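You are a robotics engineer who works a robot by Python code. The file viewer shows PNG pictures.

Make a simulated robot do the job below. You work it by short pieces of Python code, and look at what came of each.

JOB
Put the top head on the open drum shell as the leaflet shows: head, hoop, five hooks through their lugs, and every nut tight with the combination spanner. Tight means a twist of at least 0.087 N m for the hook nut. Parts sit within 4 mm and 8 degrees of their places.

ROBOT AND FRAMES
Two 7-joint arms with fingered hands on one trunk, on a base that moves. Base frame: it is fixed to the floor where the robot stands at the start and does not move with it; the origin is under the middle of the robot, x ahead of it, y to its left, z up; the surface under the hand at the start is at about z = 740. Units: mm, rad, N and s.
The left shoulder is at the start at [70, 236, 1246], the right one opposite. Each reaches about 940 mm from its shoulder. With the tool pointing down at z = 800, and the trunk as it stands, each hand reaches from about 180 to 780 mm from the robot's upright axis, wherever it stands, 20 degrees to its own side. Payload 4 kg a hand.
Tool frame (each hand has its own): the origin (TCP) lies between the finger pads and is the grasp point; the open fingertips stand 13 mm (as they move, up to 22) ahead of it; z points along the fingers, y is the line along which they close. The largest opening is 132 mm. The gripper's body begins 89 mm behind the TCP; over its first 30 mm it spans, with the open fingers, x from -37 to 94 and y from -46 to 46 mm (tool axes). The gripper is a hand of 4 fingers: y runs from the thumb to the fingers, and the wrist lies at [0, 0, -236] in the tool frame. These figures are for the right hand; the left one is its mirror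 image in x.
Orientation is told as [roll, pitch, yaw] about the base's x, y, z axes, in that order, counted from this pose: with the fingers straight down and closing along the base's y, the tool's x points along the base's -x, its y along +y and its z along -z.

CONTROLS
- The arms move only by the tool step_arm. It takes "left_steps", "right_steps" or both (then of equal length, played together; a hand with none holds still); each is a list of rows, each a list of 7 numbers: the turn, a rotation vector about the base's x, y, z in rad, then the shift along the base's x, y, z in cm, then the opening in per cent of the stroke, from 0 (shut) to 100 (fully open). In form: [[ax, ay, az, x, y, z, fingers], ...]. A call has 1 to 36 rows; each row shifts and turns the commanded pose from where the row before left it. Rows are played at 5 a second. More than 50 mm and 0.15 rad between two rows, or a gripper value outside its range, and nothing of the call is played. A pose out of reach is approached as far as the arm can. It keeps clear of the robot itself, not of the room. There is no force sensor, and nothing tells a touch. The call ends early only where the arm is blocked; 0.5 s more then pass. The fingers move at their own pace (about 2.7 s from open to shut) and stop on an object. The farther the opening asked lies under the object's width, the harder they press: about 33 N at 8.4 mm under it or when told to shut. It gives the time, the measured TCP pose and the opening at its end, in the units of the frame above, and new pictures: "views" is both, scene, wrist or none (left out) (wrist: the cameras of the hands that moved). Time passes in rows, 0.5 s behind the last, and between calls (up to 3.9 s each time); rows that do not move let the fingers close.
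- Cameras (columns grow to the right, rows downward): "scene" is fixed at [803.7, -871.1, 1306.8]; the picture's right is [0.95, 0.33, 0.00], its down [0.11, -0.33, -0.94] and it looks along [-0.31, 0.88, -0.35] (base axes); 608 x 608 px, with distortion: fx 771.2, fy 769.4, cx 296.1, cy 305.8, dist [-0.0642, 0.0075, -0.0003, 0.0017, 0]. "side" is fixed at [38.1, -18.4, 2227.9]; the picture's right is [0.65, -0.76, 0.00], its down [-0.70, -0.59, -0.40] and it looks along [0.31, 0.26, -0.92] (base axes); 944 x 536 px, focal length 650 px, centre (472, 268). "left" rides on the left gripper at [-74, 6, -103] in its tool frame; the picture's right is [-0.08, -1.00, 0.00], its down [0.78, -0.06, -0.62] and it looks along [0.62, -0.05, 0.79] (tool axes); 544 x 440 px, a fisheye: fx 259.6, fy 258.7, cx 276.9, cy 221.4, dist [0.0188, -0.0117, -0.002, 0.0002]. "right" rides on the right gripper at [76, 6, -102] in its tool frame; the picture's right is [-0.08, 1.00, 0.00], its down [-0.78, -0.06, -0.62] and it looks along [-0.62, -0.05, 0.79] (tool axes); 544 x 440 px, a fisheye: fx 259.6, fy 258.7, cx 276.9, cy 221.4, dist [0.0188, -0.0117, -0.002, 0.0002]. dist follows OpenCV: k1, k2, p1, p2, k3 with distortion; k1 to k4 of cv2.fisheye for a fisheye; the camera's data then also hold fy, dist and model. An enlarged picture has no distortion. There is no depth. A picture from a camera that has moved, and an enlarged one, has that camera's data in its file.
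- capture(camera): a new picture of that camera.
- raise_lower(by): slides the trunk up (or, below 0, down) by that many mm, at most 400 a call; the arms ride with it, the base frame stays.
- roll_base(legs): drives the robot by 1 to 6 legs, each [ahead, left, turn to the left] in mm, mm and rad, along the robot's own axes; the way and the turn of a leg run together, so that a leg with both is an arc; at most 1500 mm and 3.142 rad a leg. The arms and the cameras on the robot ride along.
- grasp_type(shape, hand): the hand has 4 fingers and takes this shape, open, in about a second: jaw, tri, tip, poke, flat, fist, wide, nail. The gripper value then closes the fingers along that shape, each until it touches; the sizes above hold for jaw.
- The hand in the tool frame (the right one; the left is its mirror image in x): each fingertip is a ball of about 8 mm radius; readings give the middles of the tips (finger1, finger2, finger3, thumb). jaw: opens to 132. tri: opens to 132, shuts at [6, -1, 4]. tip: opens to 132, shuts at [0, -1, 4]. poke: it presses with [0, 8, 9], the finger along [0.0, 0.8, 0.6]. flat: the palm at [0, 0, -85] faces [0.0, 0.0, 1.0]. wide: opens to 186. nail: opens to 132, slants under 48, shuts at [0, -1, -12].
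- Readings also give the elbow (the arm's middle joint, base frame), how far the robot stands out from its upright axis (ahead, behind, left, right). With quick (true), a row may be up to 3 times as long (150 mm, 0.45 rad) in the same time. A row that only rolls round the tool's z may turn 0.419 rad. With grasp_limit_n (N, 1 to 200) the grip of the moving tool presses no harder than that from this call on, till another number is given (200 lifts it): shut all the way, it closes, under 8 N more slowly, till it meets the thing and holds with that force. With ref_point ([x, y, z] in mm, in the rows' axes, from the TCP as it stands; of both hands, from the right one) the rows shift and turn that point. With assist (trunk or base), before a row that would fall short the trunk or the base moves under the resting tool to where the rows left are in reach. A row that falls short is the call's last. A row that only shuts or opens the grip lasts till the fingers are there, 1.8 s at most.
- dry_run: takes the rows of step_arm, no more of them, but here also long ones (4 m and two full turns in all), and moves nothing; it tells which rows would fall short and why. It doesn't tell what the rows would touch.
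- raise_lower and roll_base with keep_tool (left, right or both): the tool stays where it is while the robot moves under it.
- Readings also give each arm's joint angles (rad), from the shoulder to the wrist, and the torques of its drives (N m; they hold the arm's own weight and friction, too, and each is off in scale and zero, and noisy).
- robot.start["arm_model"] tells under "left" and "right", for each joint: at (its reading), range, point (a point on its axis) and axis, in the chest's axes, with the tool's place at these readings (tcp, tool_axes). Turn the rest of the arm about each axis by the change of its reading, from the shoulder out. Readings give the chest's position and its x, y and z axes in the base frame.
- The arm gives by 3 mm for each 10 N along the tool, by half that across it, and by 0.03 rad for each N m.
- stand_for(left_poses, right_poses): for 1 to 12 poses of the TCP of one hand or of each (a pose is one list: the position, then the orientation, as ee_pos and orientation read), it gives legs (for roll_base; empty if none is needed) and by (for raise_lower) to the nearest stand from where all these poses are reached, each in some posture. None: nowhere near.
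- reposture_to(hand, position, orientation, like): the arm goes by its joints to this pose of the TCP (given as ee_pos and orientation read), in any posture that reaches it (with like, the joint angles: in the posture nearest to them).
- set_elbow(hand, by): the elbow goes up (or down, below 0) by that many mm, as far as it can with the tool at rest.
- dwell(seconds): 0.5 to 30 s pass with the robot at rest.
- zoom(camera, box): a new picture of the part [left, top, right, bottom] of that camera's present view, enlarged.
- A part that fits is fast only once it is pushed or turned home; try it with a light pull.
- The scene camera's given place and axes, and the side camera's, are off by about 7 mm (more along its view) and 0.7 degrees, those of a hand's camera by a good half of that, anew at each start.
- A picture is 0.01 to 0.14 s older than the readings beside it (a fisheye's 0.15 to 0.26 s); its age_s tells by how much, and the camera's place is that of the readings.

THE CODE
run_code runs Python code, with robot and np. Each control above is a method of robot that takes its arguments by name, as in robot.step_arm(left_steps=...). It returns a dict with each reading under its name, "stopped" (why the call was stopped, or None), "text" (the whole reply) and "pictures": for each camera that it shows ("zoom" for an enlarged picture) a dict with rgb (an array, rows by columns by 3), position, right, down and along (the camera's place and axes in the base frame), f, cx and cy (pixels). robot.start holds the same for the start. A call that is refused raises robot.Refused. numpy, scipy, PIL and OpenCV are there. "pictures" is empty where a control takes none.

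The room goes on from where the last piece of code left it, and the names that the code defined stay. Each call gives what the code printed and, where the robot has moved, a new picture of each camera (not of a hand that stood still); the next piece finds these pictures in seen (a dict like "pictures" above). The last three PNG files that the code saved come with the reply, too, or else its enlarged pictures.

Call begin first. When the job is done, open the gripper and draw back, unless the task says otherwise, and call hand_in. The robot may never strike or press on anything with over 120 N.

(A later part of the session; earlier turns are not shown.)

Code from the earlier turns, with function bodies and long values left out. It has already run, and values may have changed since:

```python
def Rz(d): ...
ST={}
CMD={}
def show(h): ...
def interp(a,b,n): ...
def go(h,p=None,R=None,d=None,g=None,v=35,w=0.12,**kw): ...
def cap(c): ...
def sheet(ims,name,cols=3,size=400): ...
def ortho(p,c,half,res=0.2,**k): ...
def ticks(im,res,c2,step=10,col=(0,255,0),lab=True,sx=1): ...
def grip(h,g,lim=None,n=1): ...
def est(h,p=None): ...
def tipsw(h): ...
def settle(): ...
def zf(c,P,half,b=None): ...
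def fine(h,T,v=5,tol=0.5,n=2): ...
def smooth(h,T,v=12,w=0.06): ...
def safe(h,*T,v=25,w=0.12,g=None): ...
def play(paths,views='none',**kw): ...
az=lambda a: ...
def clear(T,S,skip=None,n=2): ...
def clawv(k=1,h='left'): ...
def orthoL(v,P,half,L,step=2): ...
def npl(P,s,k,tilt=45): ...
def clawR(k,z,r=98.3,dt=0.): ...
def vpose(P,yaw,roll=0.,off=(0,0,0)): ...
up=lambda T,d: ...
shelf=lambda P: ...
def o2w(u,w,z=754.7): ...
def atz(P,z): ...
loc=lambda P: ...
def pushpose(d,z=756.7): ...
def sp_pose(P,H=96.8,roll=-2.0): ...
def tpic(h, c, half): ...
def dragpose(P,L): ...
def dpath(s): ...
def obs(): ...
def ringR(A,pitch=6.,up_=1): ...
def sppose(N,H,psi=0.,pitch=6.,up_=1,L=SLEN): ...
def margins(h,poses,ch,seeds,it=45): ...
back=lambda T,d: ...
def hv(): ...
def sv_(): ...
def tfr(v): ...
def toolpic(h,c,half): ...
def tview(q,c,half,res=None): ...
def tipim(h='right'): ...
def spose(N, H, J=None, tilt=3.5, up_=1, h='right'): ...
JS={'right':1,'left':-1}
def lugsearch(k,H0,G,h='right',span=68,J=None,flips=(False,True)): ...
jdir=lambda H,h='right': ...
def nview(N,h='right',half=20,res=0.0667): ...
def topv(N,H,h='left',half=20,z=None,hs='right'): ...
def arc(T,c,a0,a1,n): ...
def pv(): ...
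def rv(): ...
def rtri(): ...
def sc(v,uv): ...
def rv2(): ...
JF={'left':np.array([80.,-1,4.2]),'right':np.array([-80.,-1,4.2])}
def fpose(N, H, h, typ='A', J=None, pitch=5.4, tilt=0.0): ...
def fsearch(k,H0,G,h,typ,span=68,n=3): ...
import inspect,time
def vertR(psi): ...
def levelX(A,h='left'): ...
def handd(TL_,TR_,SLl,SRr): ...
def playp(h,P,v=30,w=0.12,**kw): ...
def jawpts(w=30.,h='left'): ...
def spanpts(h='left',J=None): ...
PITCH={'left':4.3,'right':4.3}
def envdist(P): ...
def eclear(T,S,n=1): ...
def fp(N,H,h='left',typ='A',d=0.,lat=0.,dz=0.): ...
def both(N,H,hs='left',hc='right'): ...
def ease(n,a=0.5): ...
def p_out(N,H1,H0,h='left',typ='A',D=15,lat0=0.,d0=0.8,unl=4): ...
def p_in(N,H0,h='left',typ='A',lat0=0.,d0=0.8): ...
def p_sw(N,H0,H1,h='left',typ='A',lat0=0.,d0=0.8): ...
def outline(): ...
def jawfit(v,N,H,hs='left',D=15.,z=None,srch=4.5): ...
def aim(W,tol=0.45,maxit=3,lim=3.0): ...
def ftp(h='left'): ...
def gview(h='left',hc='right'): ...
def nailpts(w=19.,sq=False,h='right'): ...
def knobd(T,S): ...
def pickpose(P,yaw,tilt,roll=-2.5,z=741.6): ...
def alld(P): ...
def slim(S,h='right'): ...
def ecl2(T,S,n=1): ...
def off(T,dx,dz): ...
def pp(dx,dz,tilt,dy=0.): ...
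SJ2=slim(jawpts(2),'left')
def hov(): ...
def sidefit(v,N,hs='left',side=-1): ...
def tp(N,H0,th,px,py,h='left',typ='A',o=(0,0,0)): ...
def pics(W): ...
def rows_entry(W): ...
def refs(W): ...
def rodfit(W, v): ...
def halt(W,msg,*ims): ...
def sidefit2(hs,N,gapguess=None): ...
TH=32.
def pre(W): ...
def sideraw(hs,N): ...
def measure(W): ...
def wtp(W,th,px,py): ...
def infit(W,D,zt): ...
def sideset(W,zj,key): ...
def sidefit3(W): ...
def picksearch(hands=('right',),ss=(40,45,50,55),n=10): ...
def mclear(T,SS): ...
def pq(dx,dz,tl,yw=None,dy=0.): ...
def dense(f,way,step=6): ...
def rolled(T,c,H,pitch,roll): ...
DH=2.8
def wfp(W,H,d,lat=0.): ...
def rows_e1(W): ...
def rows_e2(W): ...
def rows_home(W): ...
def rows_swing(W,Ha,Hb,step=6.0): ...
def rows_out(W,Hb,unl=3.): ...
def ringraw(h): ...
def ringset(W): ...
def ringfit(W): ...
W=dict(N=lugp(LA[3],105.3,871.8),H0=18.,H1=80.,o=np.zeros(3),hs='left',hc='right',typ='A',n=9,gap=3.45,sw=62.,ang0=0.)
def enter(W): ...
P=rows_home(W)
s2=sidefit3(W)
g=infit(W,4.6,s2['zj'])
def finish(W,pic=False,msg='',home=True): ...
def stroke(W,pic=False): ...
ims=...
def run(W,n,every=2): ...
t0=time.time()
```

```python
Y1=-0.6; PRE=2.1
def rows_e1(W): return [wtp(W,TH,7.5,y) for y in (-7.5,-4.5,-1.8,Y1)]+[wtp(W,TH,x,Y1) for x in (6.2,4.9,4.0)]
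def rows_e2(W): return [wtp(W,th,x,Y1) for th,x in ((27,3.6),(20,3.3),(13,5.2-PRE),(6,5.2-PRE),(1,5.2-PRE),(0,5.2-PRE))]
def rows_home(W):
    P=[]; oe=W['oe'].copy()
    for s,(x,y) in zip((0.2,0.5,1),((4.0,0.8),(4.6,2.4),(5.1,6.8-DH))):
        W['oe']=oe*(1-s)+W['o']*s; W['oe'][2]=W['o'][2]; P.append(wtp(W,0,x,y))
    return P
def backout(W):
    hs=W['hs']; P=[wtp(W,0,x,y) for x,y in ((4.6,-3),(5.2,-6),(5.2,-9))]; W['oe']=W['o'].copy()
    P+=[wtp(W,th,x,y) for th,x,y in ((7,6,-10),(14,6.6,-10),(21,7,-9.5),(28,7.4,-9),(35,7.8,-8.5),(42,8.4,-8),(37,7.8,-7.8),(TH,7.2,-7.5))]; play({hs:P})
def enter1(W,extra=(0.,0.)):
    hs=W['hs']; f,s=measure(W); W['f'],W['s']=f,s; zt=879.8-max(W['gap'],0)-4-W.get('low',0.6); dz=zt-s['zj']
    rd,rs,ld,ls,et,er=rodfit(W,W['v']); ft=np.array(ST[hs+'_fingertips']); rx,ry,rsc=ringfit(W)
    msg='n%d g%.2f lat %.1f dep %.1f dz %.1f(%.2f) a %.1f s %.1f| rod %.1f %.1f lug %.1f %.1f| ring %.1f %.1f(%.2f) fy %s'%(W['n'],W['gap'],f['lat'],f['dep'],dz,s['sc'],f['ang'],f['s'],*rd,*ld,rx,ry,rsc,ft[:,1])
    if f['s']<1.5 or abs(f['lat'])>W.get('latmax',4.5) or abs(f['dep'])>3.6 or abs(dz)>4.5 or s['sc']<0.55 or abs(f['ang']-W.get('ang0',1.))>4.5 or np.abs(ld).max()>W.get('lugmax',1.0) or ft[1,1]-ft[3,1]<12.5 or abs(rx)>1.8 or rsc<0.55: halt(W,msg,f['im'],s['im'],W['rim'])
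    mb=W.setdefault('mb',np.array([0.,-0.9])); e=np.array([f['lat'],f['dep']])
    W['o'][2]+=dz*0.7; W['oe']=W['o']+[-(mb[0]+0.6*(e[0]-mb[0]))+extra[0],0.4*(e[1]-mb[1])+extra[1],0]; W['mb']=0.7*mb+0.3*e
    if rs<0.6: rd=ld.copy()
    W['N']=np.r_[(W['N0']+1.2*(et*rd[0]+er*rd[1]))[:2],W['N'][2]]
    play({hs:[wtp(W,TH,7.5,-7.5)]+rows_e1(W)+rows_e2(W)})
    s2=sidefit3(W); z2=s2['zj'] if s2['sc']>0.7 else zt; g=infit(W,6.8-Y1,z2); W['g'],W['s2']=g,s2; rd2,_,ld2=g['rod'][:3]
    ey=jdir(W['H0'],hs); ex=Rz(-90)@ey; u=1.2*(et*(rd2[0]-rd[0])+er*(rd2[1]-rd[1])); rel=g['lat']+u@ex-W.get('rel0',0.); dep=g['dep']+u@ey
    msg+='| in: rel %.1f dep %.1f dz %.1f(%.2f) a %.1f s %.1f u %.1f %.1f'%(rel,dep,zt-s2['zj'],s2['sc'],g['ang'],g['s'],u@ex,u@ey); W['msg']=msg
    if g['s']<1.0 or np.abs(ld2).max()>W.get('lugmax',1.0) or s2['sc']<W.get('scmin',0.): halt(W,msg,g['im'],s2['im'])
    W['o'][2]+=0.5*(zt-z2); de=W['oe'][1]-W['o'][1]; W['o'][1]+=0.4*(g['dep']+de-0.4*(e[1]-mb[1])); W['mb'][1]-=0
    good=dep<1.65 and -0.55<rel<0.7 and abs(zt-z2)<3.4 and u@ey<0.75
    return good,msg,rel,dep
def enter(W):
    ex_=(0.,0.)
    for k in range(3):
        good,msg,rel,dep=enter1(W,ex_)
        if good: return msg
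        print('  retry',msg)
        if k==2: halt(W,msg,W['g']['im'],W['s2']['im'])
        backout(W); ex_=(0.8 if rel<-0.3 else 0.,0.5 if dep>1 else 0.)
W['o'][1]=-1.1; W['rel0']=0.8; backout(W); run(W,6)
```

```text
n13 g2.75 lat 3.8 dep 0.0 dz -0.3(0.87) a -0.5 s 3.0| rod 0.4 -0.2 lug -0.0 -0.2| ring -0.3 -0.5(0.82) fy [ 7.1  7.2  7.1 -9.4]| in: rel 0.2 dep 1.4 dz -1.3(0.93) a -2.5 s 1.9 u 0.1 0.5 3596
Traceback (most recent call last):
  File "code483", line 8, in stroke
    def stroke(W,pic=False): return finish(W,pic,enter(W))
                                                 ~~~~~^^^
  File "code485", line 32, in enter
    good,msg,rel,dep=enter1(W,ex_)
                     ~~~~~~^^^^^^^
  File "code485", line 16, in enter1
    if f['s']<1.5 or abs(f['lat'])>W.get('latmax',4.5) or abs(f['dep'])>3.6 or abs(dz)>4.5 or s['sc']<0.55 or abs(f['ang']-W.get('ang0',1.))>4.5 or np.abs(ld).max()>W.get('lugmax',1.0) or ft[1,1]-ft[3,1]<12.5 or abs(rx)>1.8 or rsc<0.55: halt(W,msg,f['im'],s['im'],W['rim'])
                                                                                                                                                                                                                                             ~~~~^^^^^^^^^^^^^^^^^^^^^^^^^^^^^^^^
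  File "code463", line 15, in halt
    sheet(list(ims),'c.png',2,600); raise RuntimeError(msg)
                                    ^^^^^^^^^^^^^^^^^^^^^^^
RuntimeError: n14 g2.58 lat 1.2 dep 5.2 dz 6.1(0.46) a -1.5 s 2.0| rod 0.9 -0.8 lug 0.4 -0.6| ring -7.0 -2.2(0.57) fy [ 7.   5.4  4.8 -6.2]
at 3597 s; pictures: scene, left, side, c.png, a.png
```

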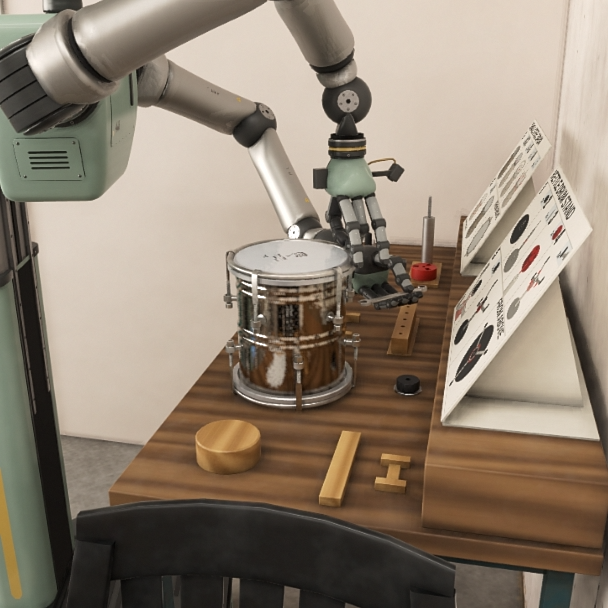

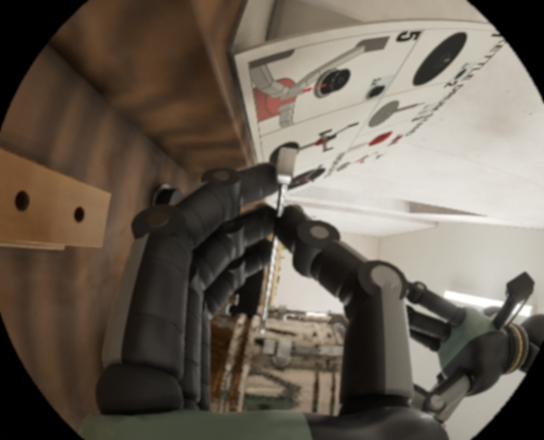

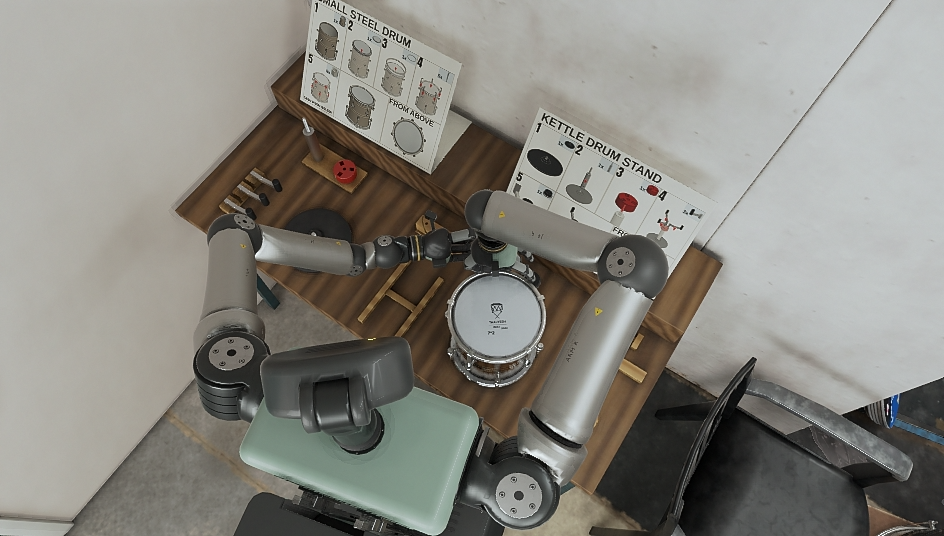

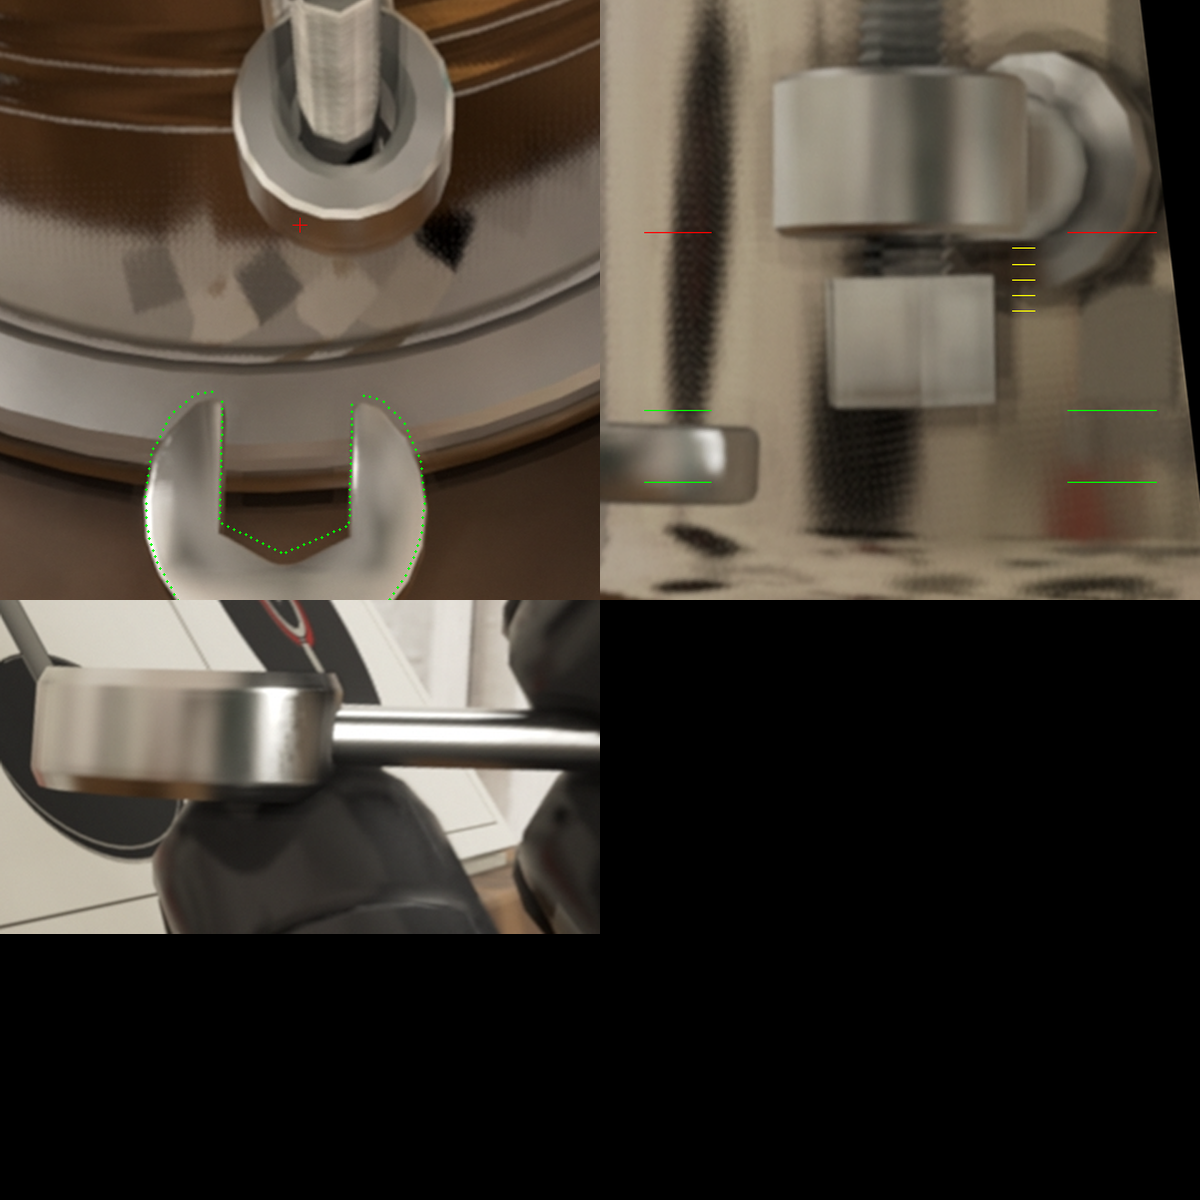

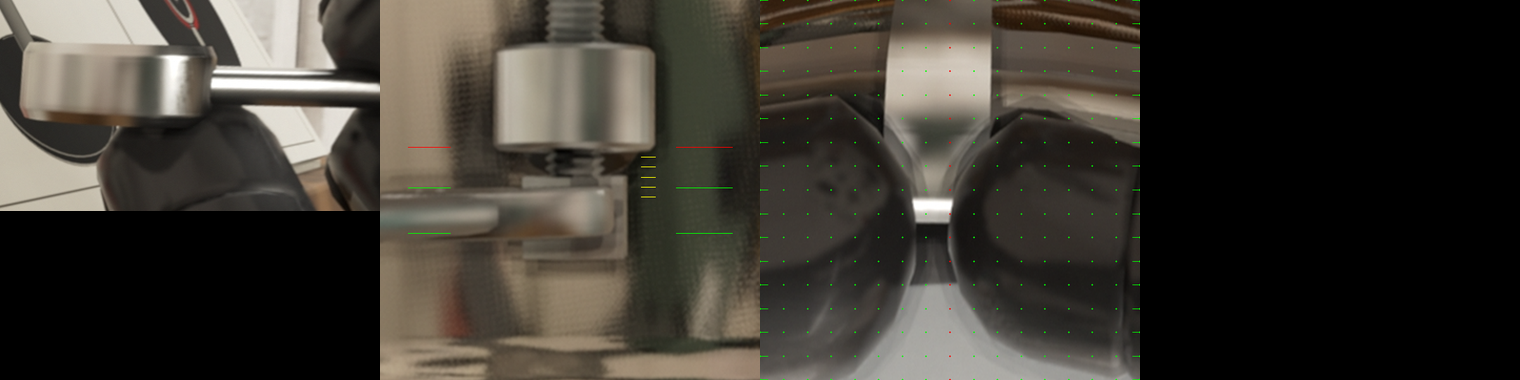

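```python
JF['left']=np.array([93.5,3.0,1.5]); SW=np.r_[SJ2,spanpts()]
T=CMD['left']; go('left',T[0]+az(45)*25,T[1],v=5)
grip('right',14,n=2); go('right',d=[0,0,25],v=8); go('right',d=[0,0,25],v=15)
HP=np.array([470.,420,880]); HH=45.; Tl=fp(HP-az(HH)*52,HH); PP=interp(CMD['left'],Tl,8); print(min(clear(T,SW,n=1)[0][0] for T in PP),min(eclear(T,SW)[0][0] for T in PP))
smooth('left',Tl,v=10); settle(); ftp()
TRh=pickpose(HP,HH+180,0,z=HP[2]-2); safe('right',up(TRh,120),v=20); safe('right',up(TRh,30),v=15); settle()
def hov2(c):
    vr=zf('right',c,50); vl=zf('left',c,45)
    return [ticks(ortho(vr,c+[0,0,1.75],45,0.1286,ex=-az(HH),ey=az(HH+90)),0.1286,0,5,lab=False),ticks(ortho(vl,c,45,0.1286,ex=az(HH+180),ey=(0,0,-1)),0.1286,c[2],5)]
sheet(hov2(HP),'a.png',2,700)
```

```text
25.1 42.9
left w 0.0 fy [ 7.   5.4  4.8 -6.2] fz [4.9 4.8 5.4 3.1] fx [-23.7  -0.1  23.3   0.3]
at 3610 s; pictures: scene, right, left, side, a.png
```

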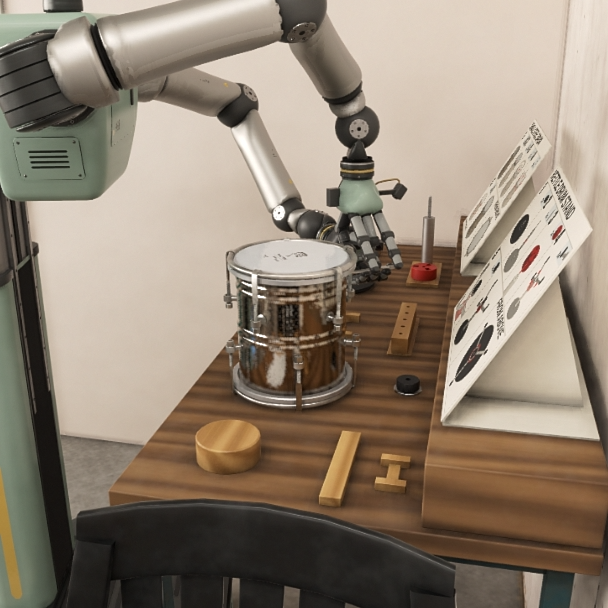

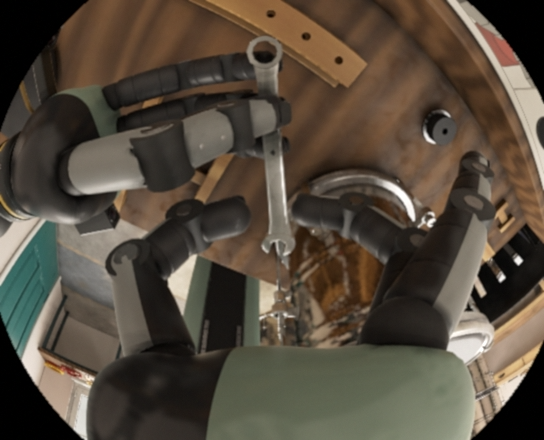

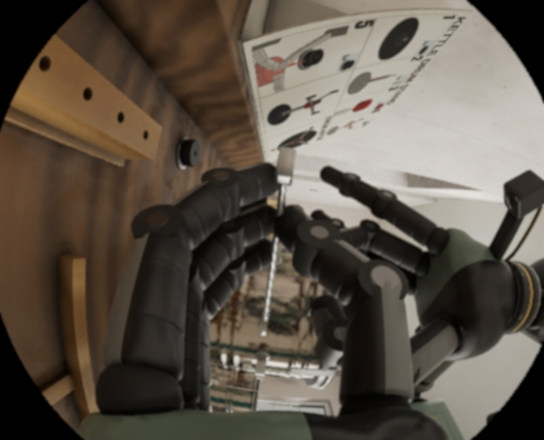

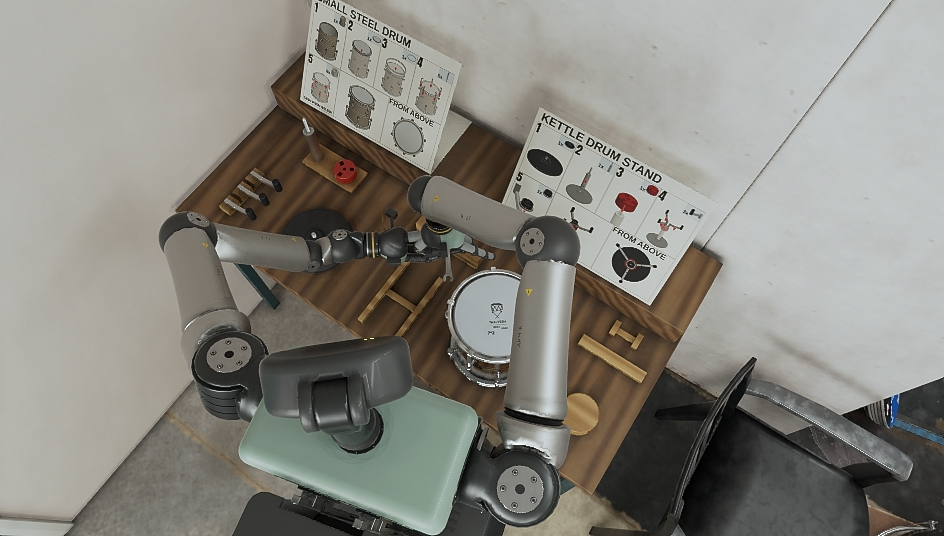

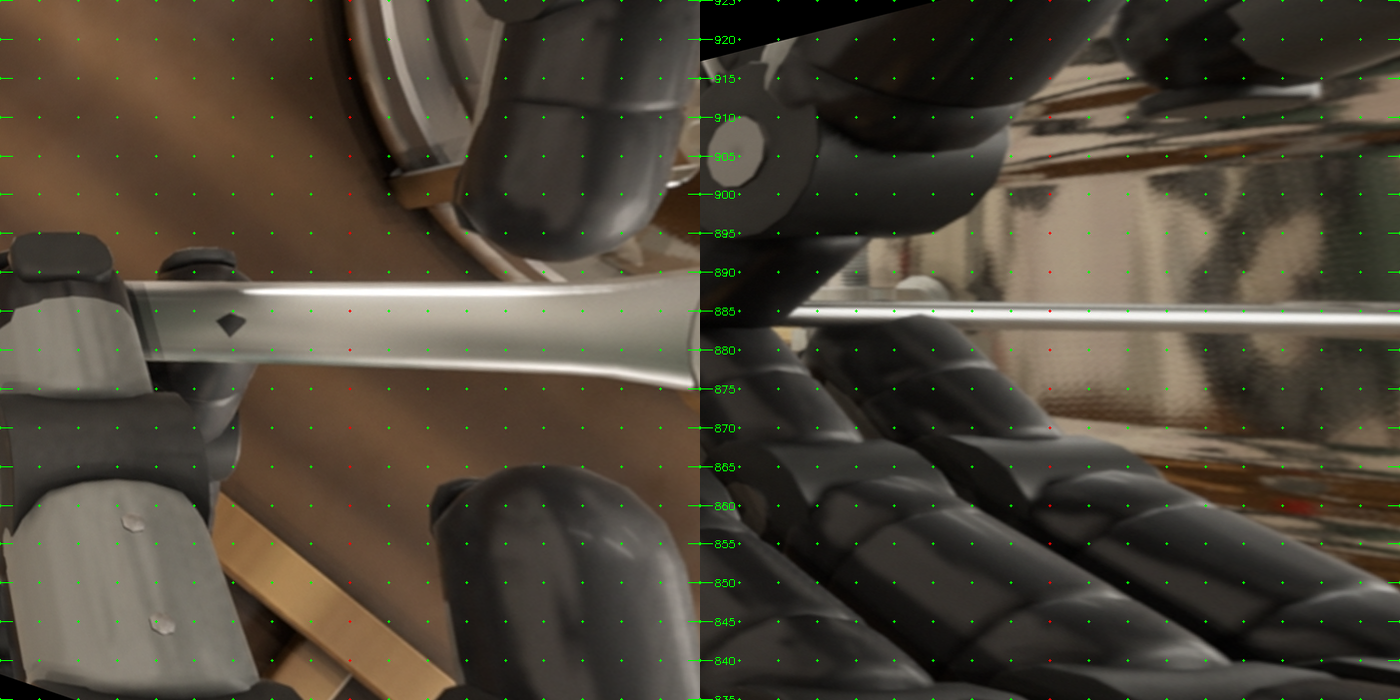

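```python
import inspect, time
show('left'); show('right'); print(HP,HH,JF,PITCH,JS)
ims=hov2(HP+np.array([0,0,4.2]))
sheet(ims+[cap('left'),cap('right')],'a.png',2,700)
```

```text
left pos [499.8 449.4 883.8] ori [-84.74    0.286  45.378] w 0.0 err [ 1.308 -0.797  0.67 ] [-0.373  0.031  0.379] q [ 1.206  0.883 -2.178  1.653  0.656  0.379 -1.927]
right pos [471.8 419.3 906. ] ori [   2.063   -0.229 -135.505] w 19.2 err [0.86  0.24  0.945] [ 0.149  0.471 -0.505] q [ 1.897 -0.124 -2.122  1.422 -1.063  0.389 -2.009]
[470. 420. 880.] 45.0 {'left': array([93.5,  3. ,  1.5]), 'right': array([-80. ,  -1. ,   4.2])} {'left': 5.5, 'right': 4.3} {'right': 1, 'left': 1}
at 3610 s; pictures: a.png
```

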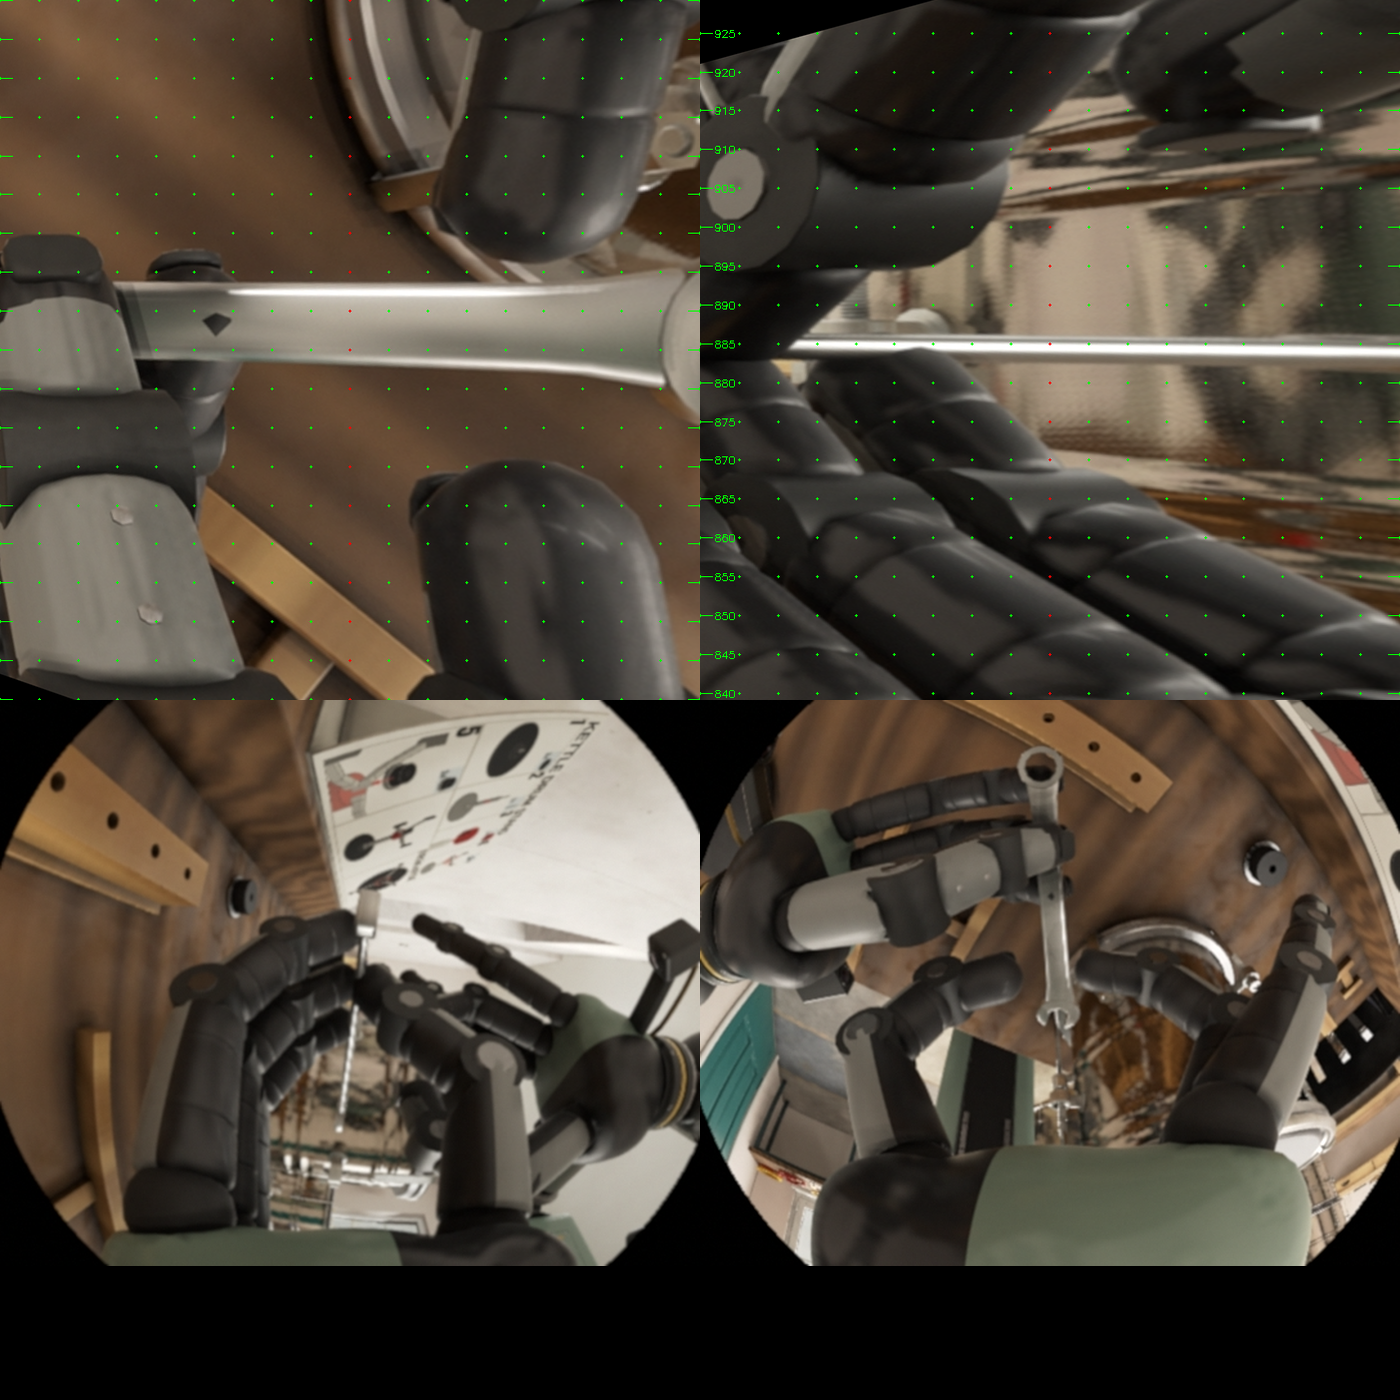

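```python
P=HP-3.4*az(135)-3*az(45); P[2]=884.2
TRh=pickpose(P,224.3,0,z=882.2)
smooth('right',up(TRh,14),v=8); settle(); print(est('right')[0]-up(TRh,14)[0])
print(fine('right',TRh,v=4))
print(tipsw('right'))
ims=hov2(P)
sheet(ims+[cap('left'),cap('right')],'a.png',2,700)
```

```text
[-0.889  1.184  0.658]
[-1.496 -0.348  0.242]
[[556.896 356.98  895.46 ]
 [481.065 402.166 891.202]
 [522.87  325.561 894.661]
 [454.948 429.174 889.723]]
at 3616 s; pictures: scene, right, side, a.png
```

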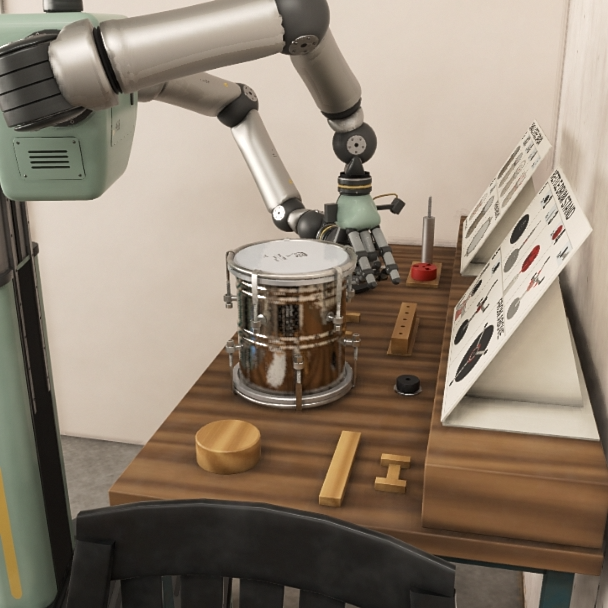

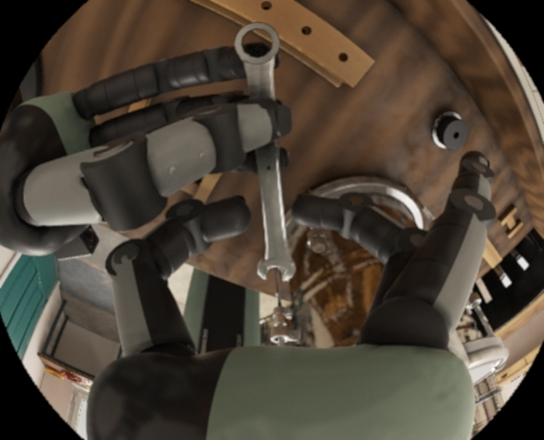

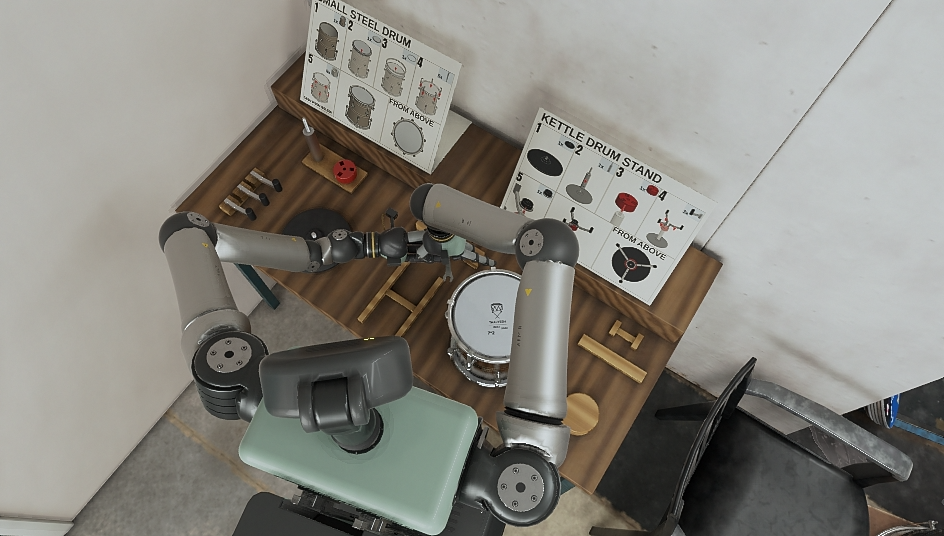

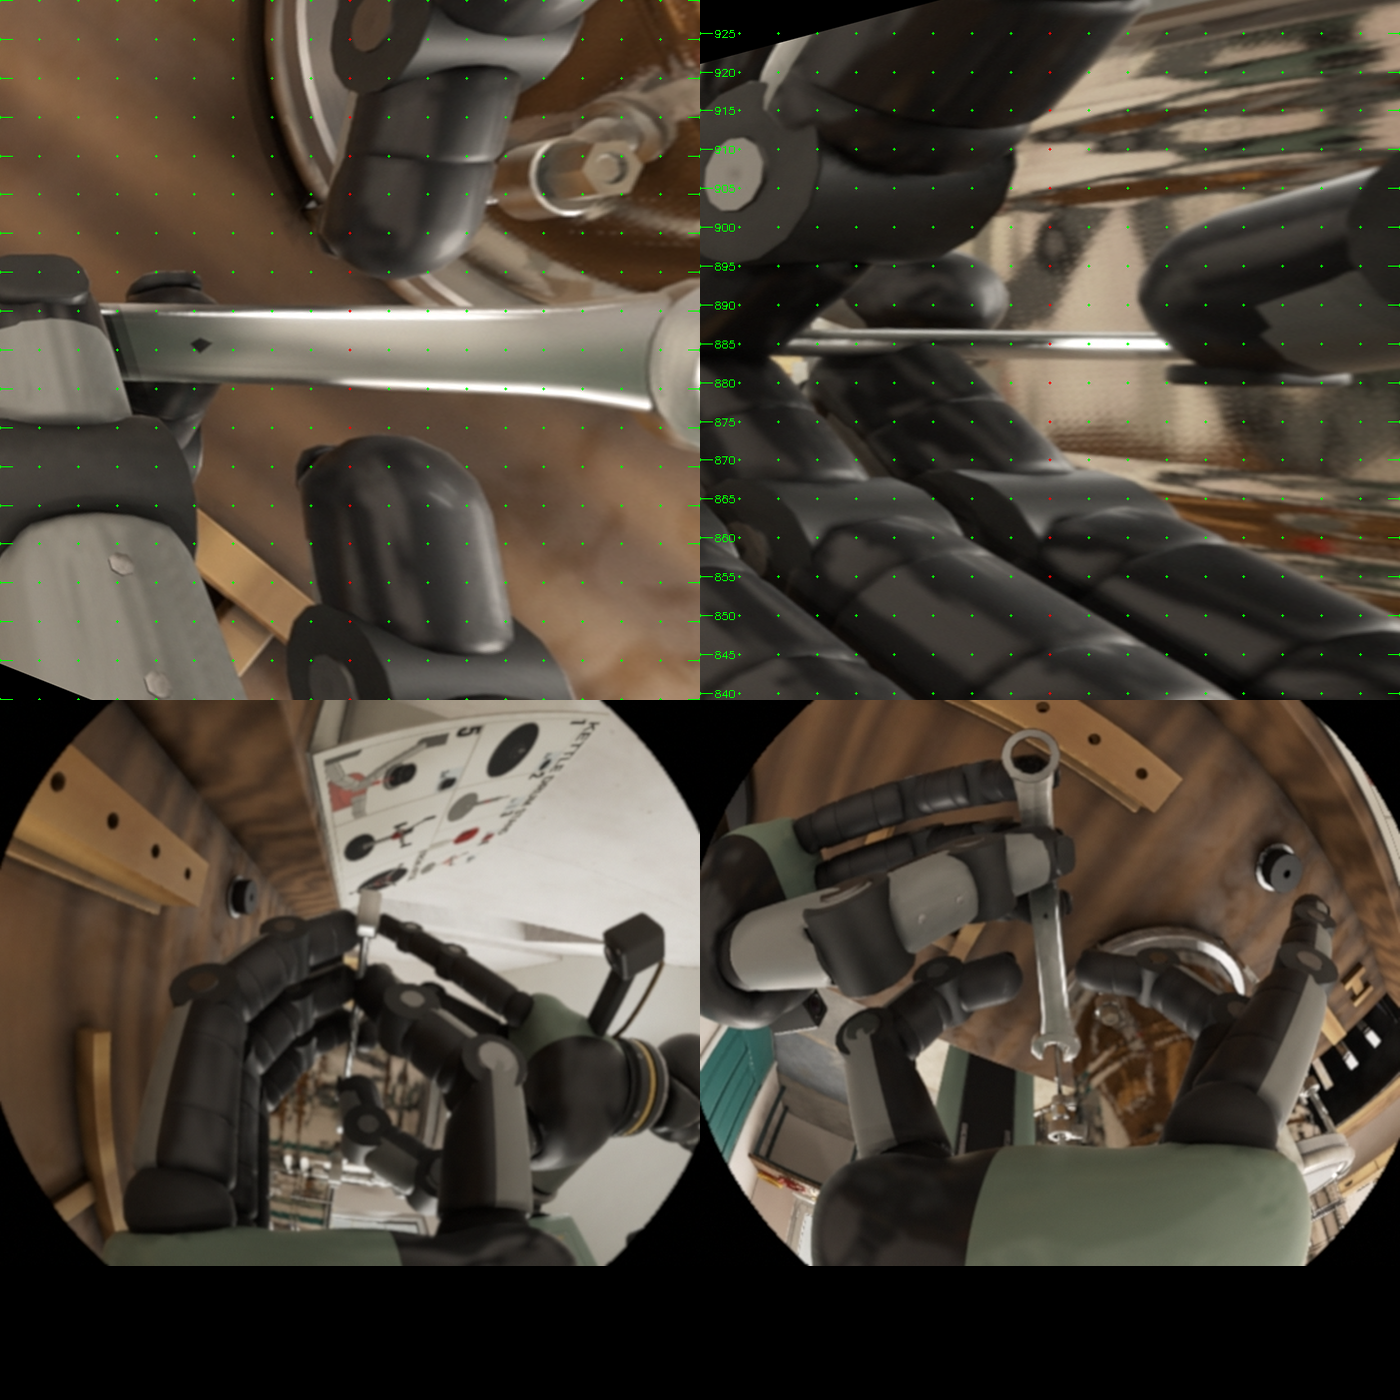

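```python
grip('right',0,5,n=2); settle(); settle(); show('right'); print(tipsw('right')); print(np.array(ST['left_fingertips']))
ims=hov2(P)
sheet(ims,'a.png',2,700)
```

```text
right pos [469.6 413.5 879.9] ori [   2.406   -0.057 -136.02 ] w 4.4 err [-1.612 -1.023  0.645] [ 0.027  0.106 -0.32 ] q [ 1.852 -0.126 -2.145  1.424 -1.04   0.34  -1.993]
[[549.376 364.619 886.293]
 [475.491 408.213 891.149]
 [515.613 333.217 885.103]
 [461.054 424.325 891.14 ]]
[[-23.2   6.2   4.6]
 [  0.1   4.6   5.3]
 [ 22.8   4.8   4.9]
 [  0.4  -7.9   3.1]]
at 3618 s; pictures: scene, right, side, a.png
```

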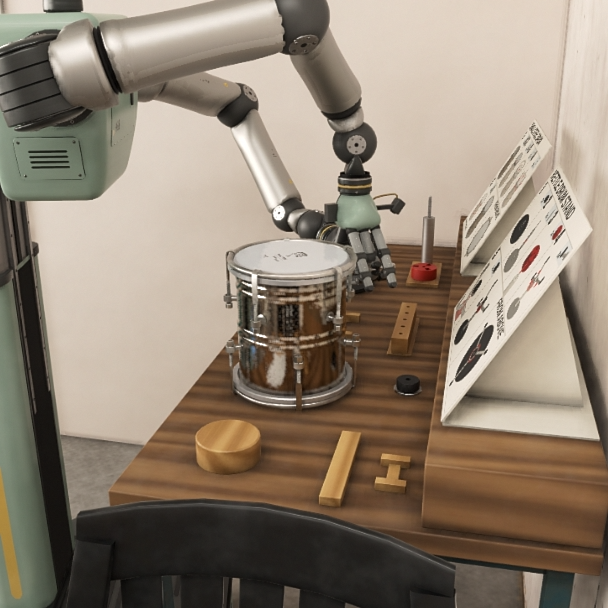

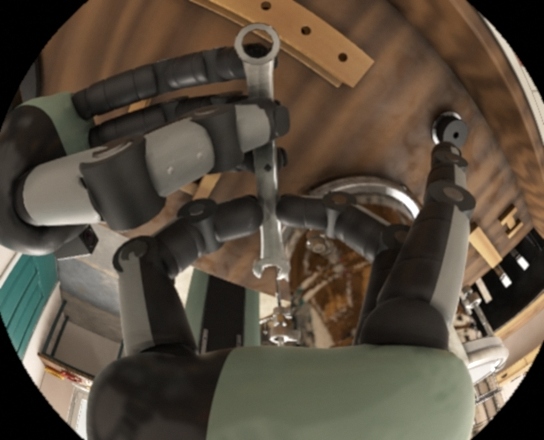

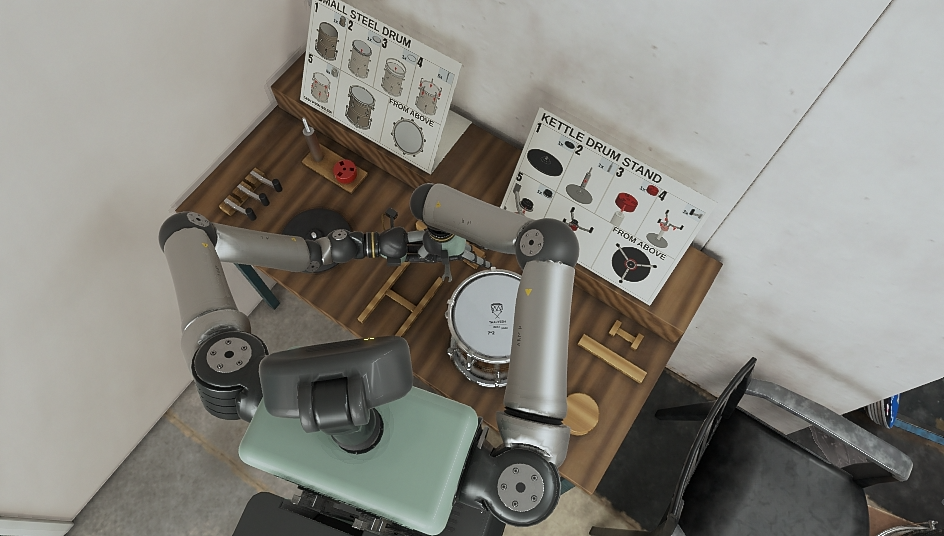

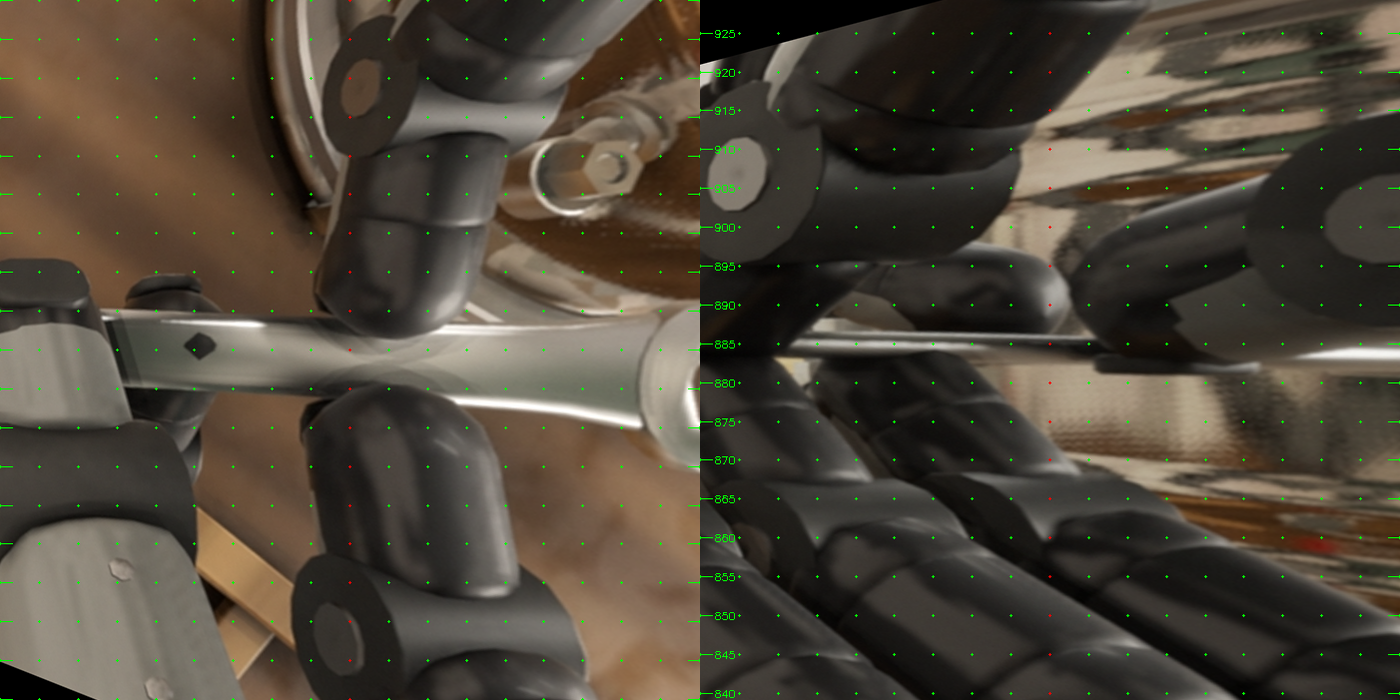

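```python
grip('left',6,8,n=2); settle(); print(np.array(ST['left_fingertips'])[:,1],ST['right_grip_width'])
im0=hov2(P)
grip('left',14,8,n=2); settle(); print(np.array(ST['left_fingertips'])[:,1],ST['right_grip_width'])
ims=hov2(P)
sheet(im0+ims,'a.png',2,700)
```

```text
[ 10.8  10.5   9.  -12.4] 3.9
[ 17.9  18.   17.1 -19.1] 4.2
at 3621 s; pictures: scene, left, side, a.png
```

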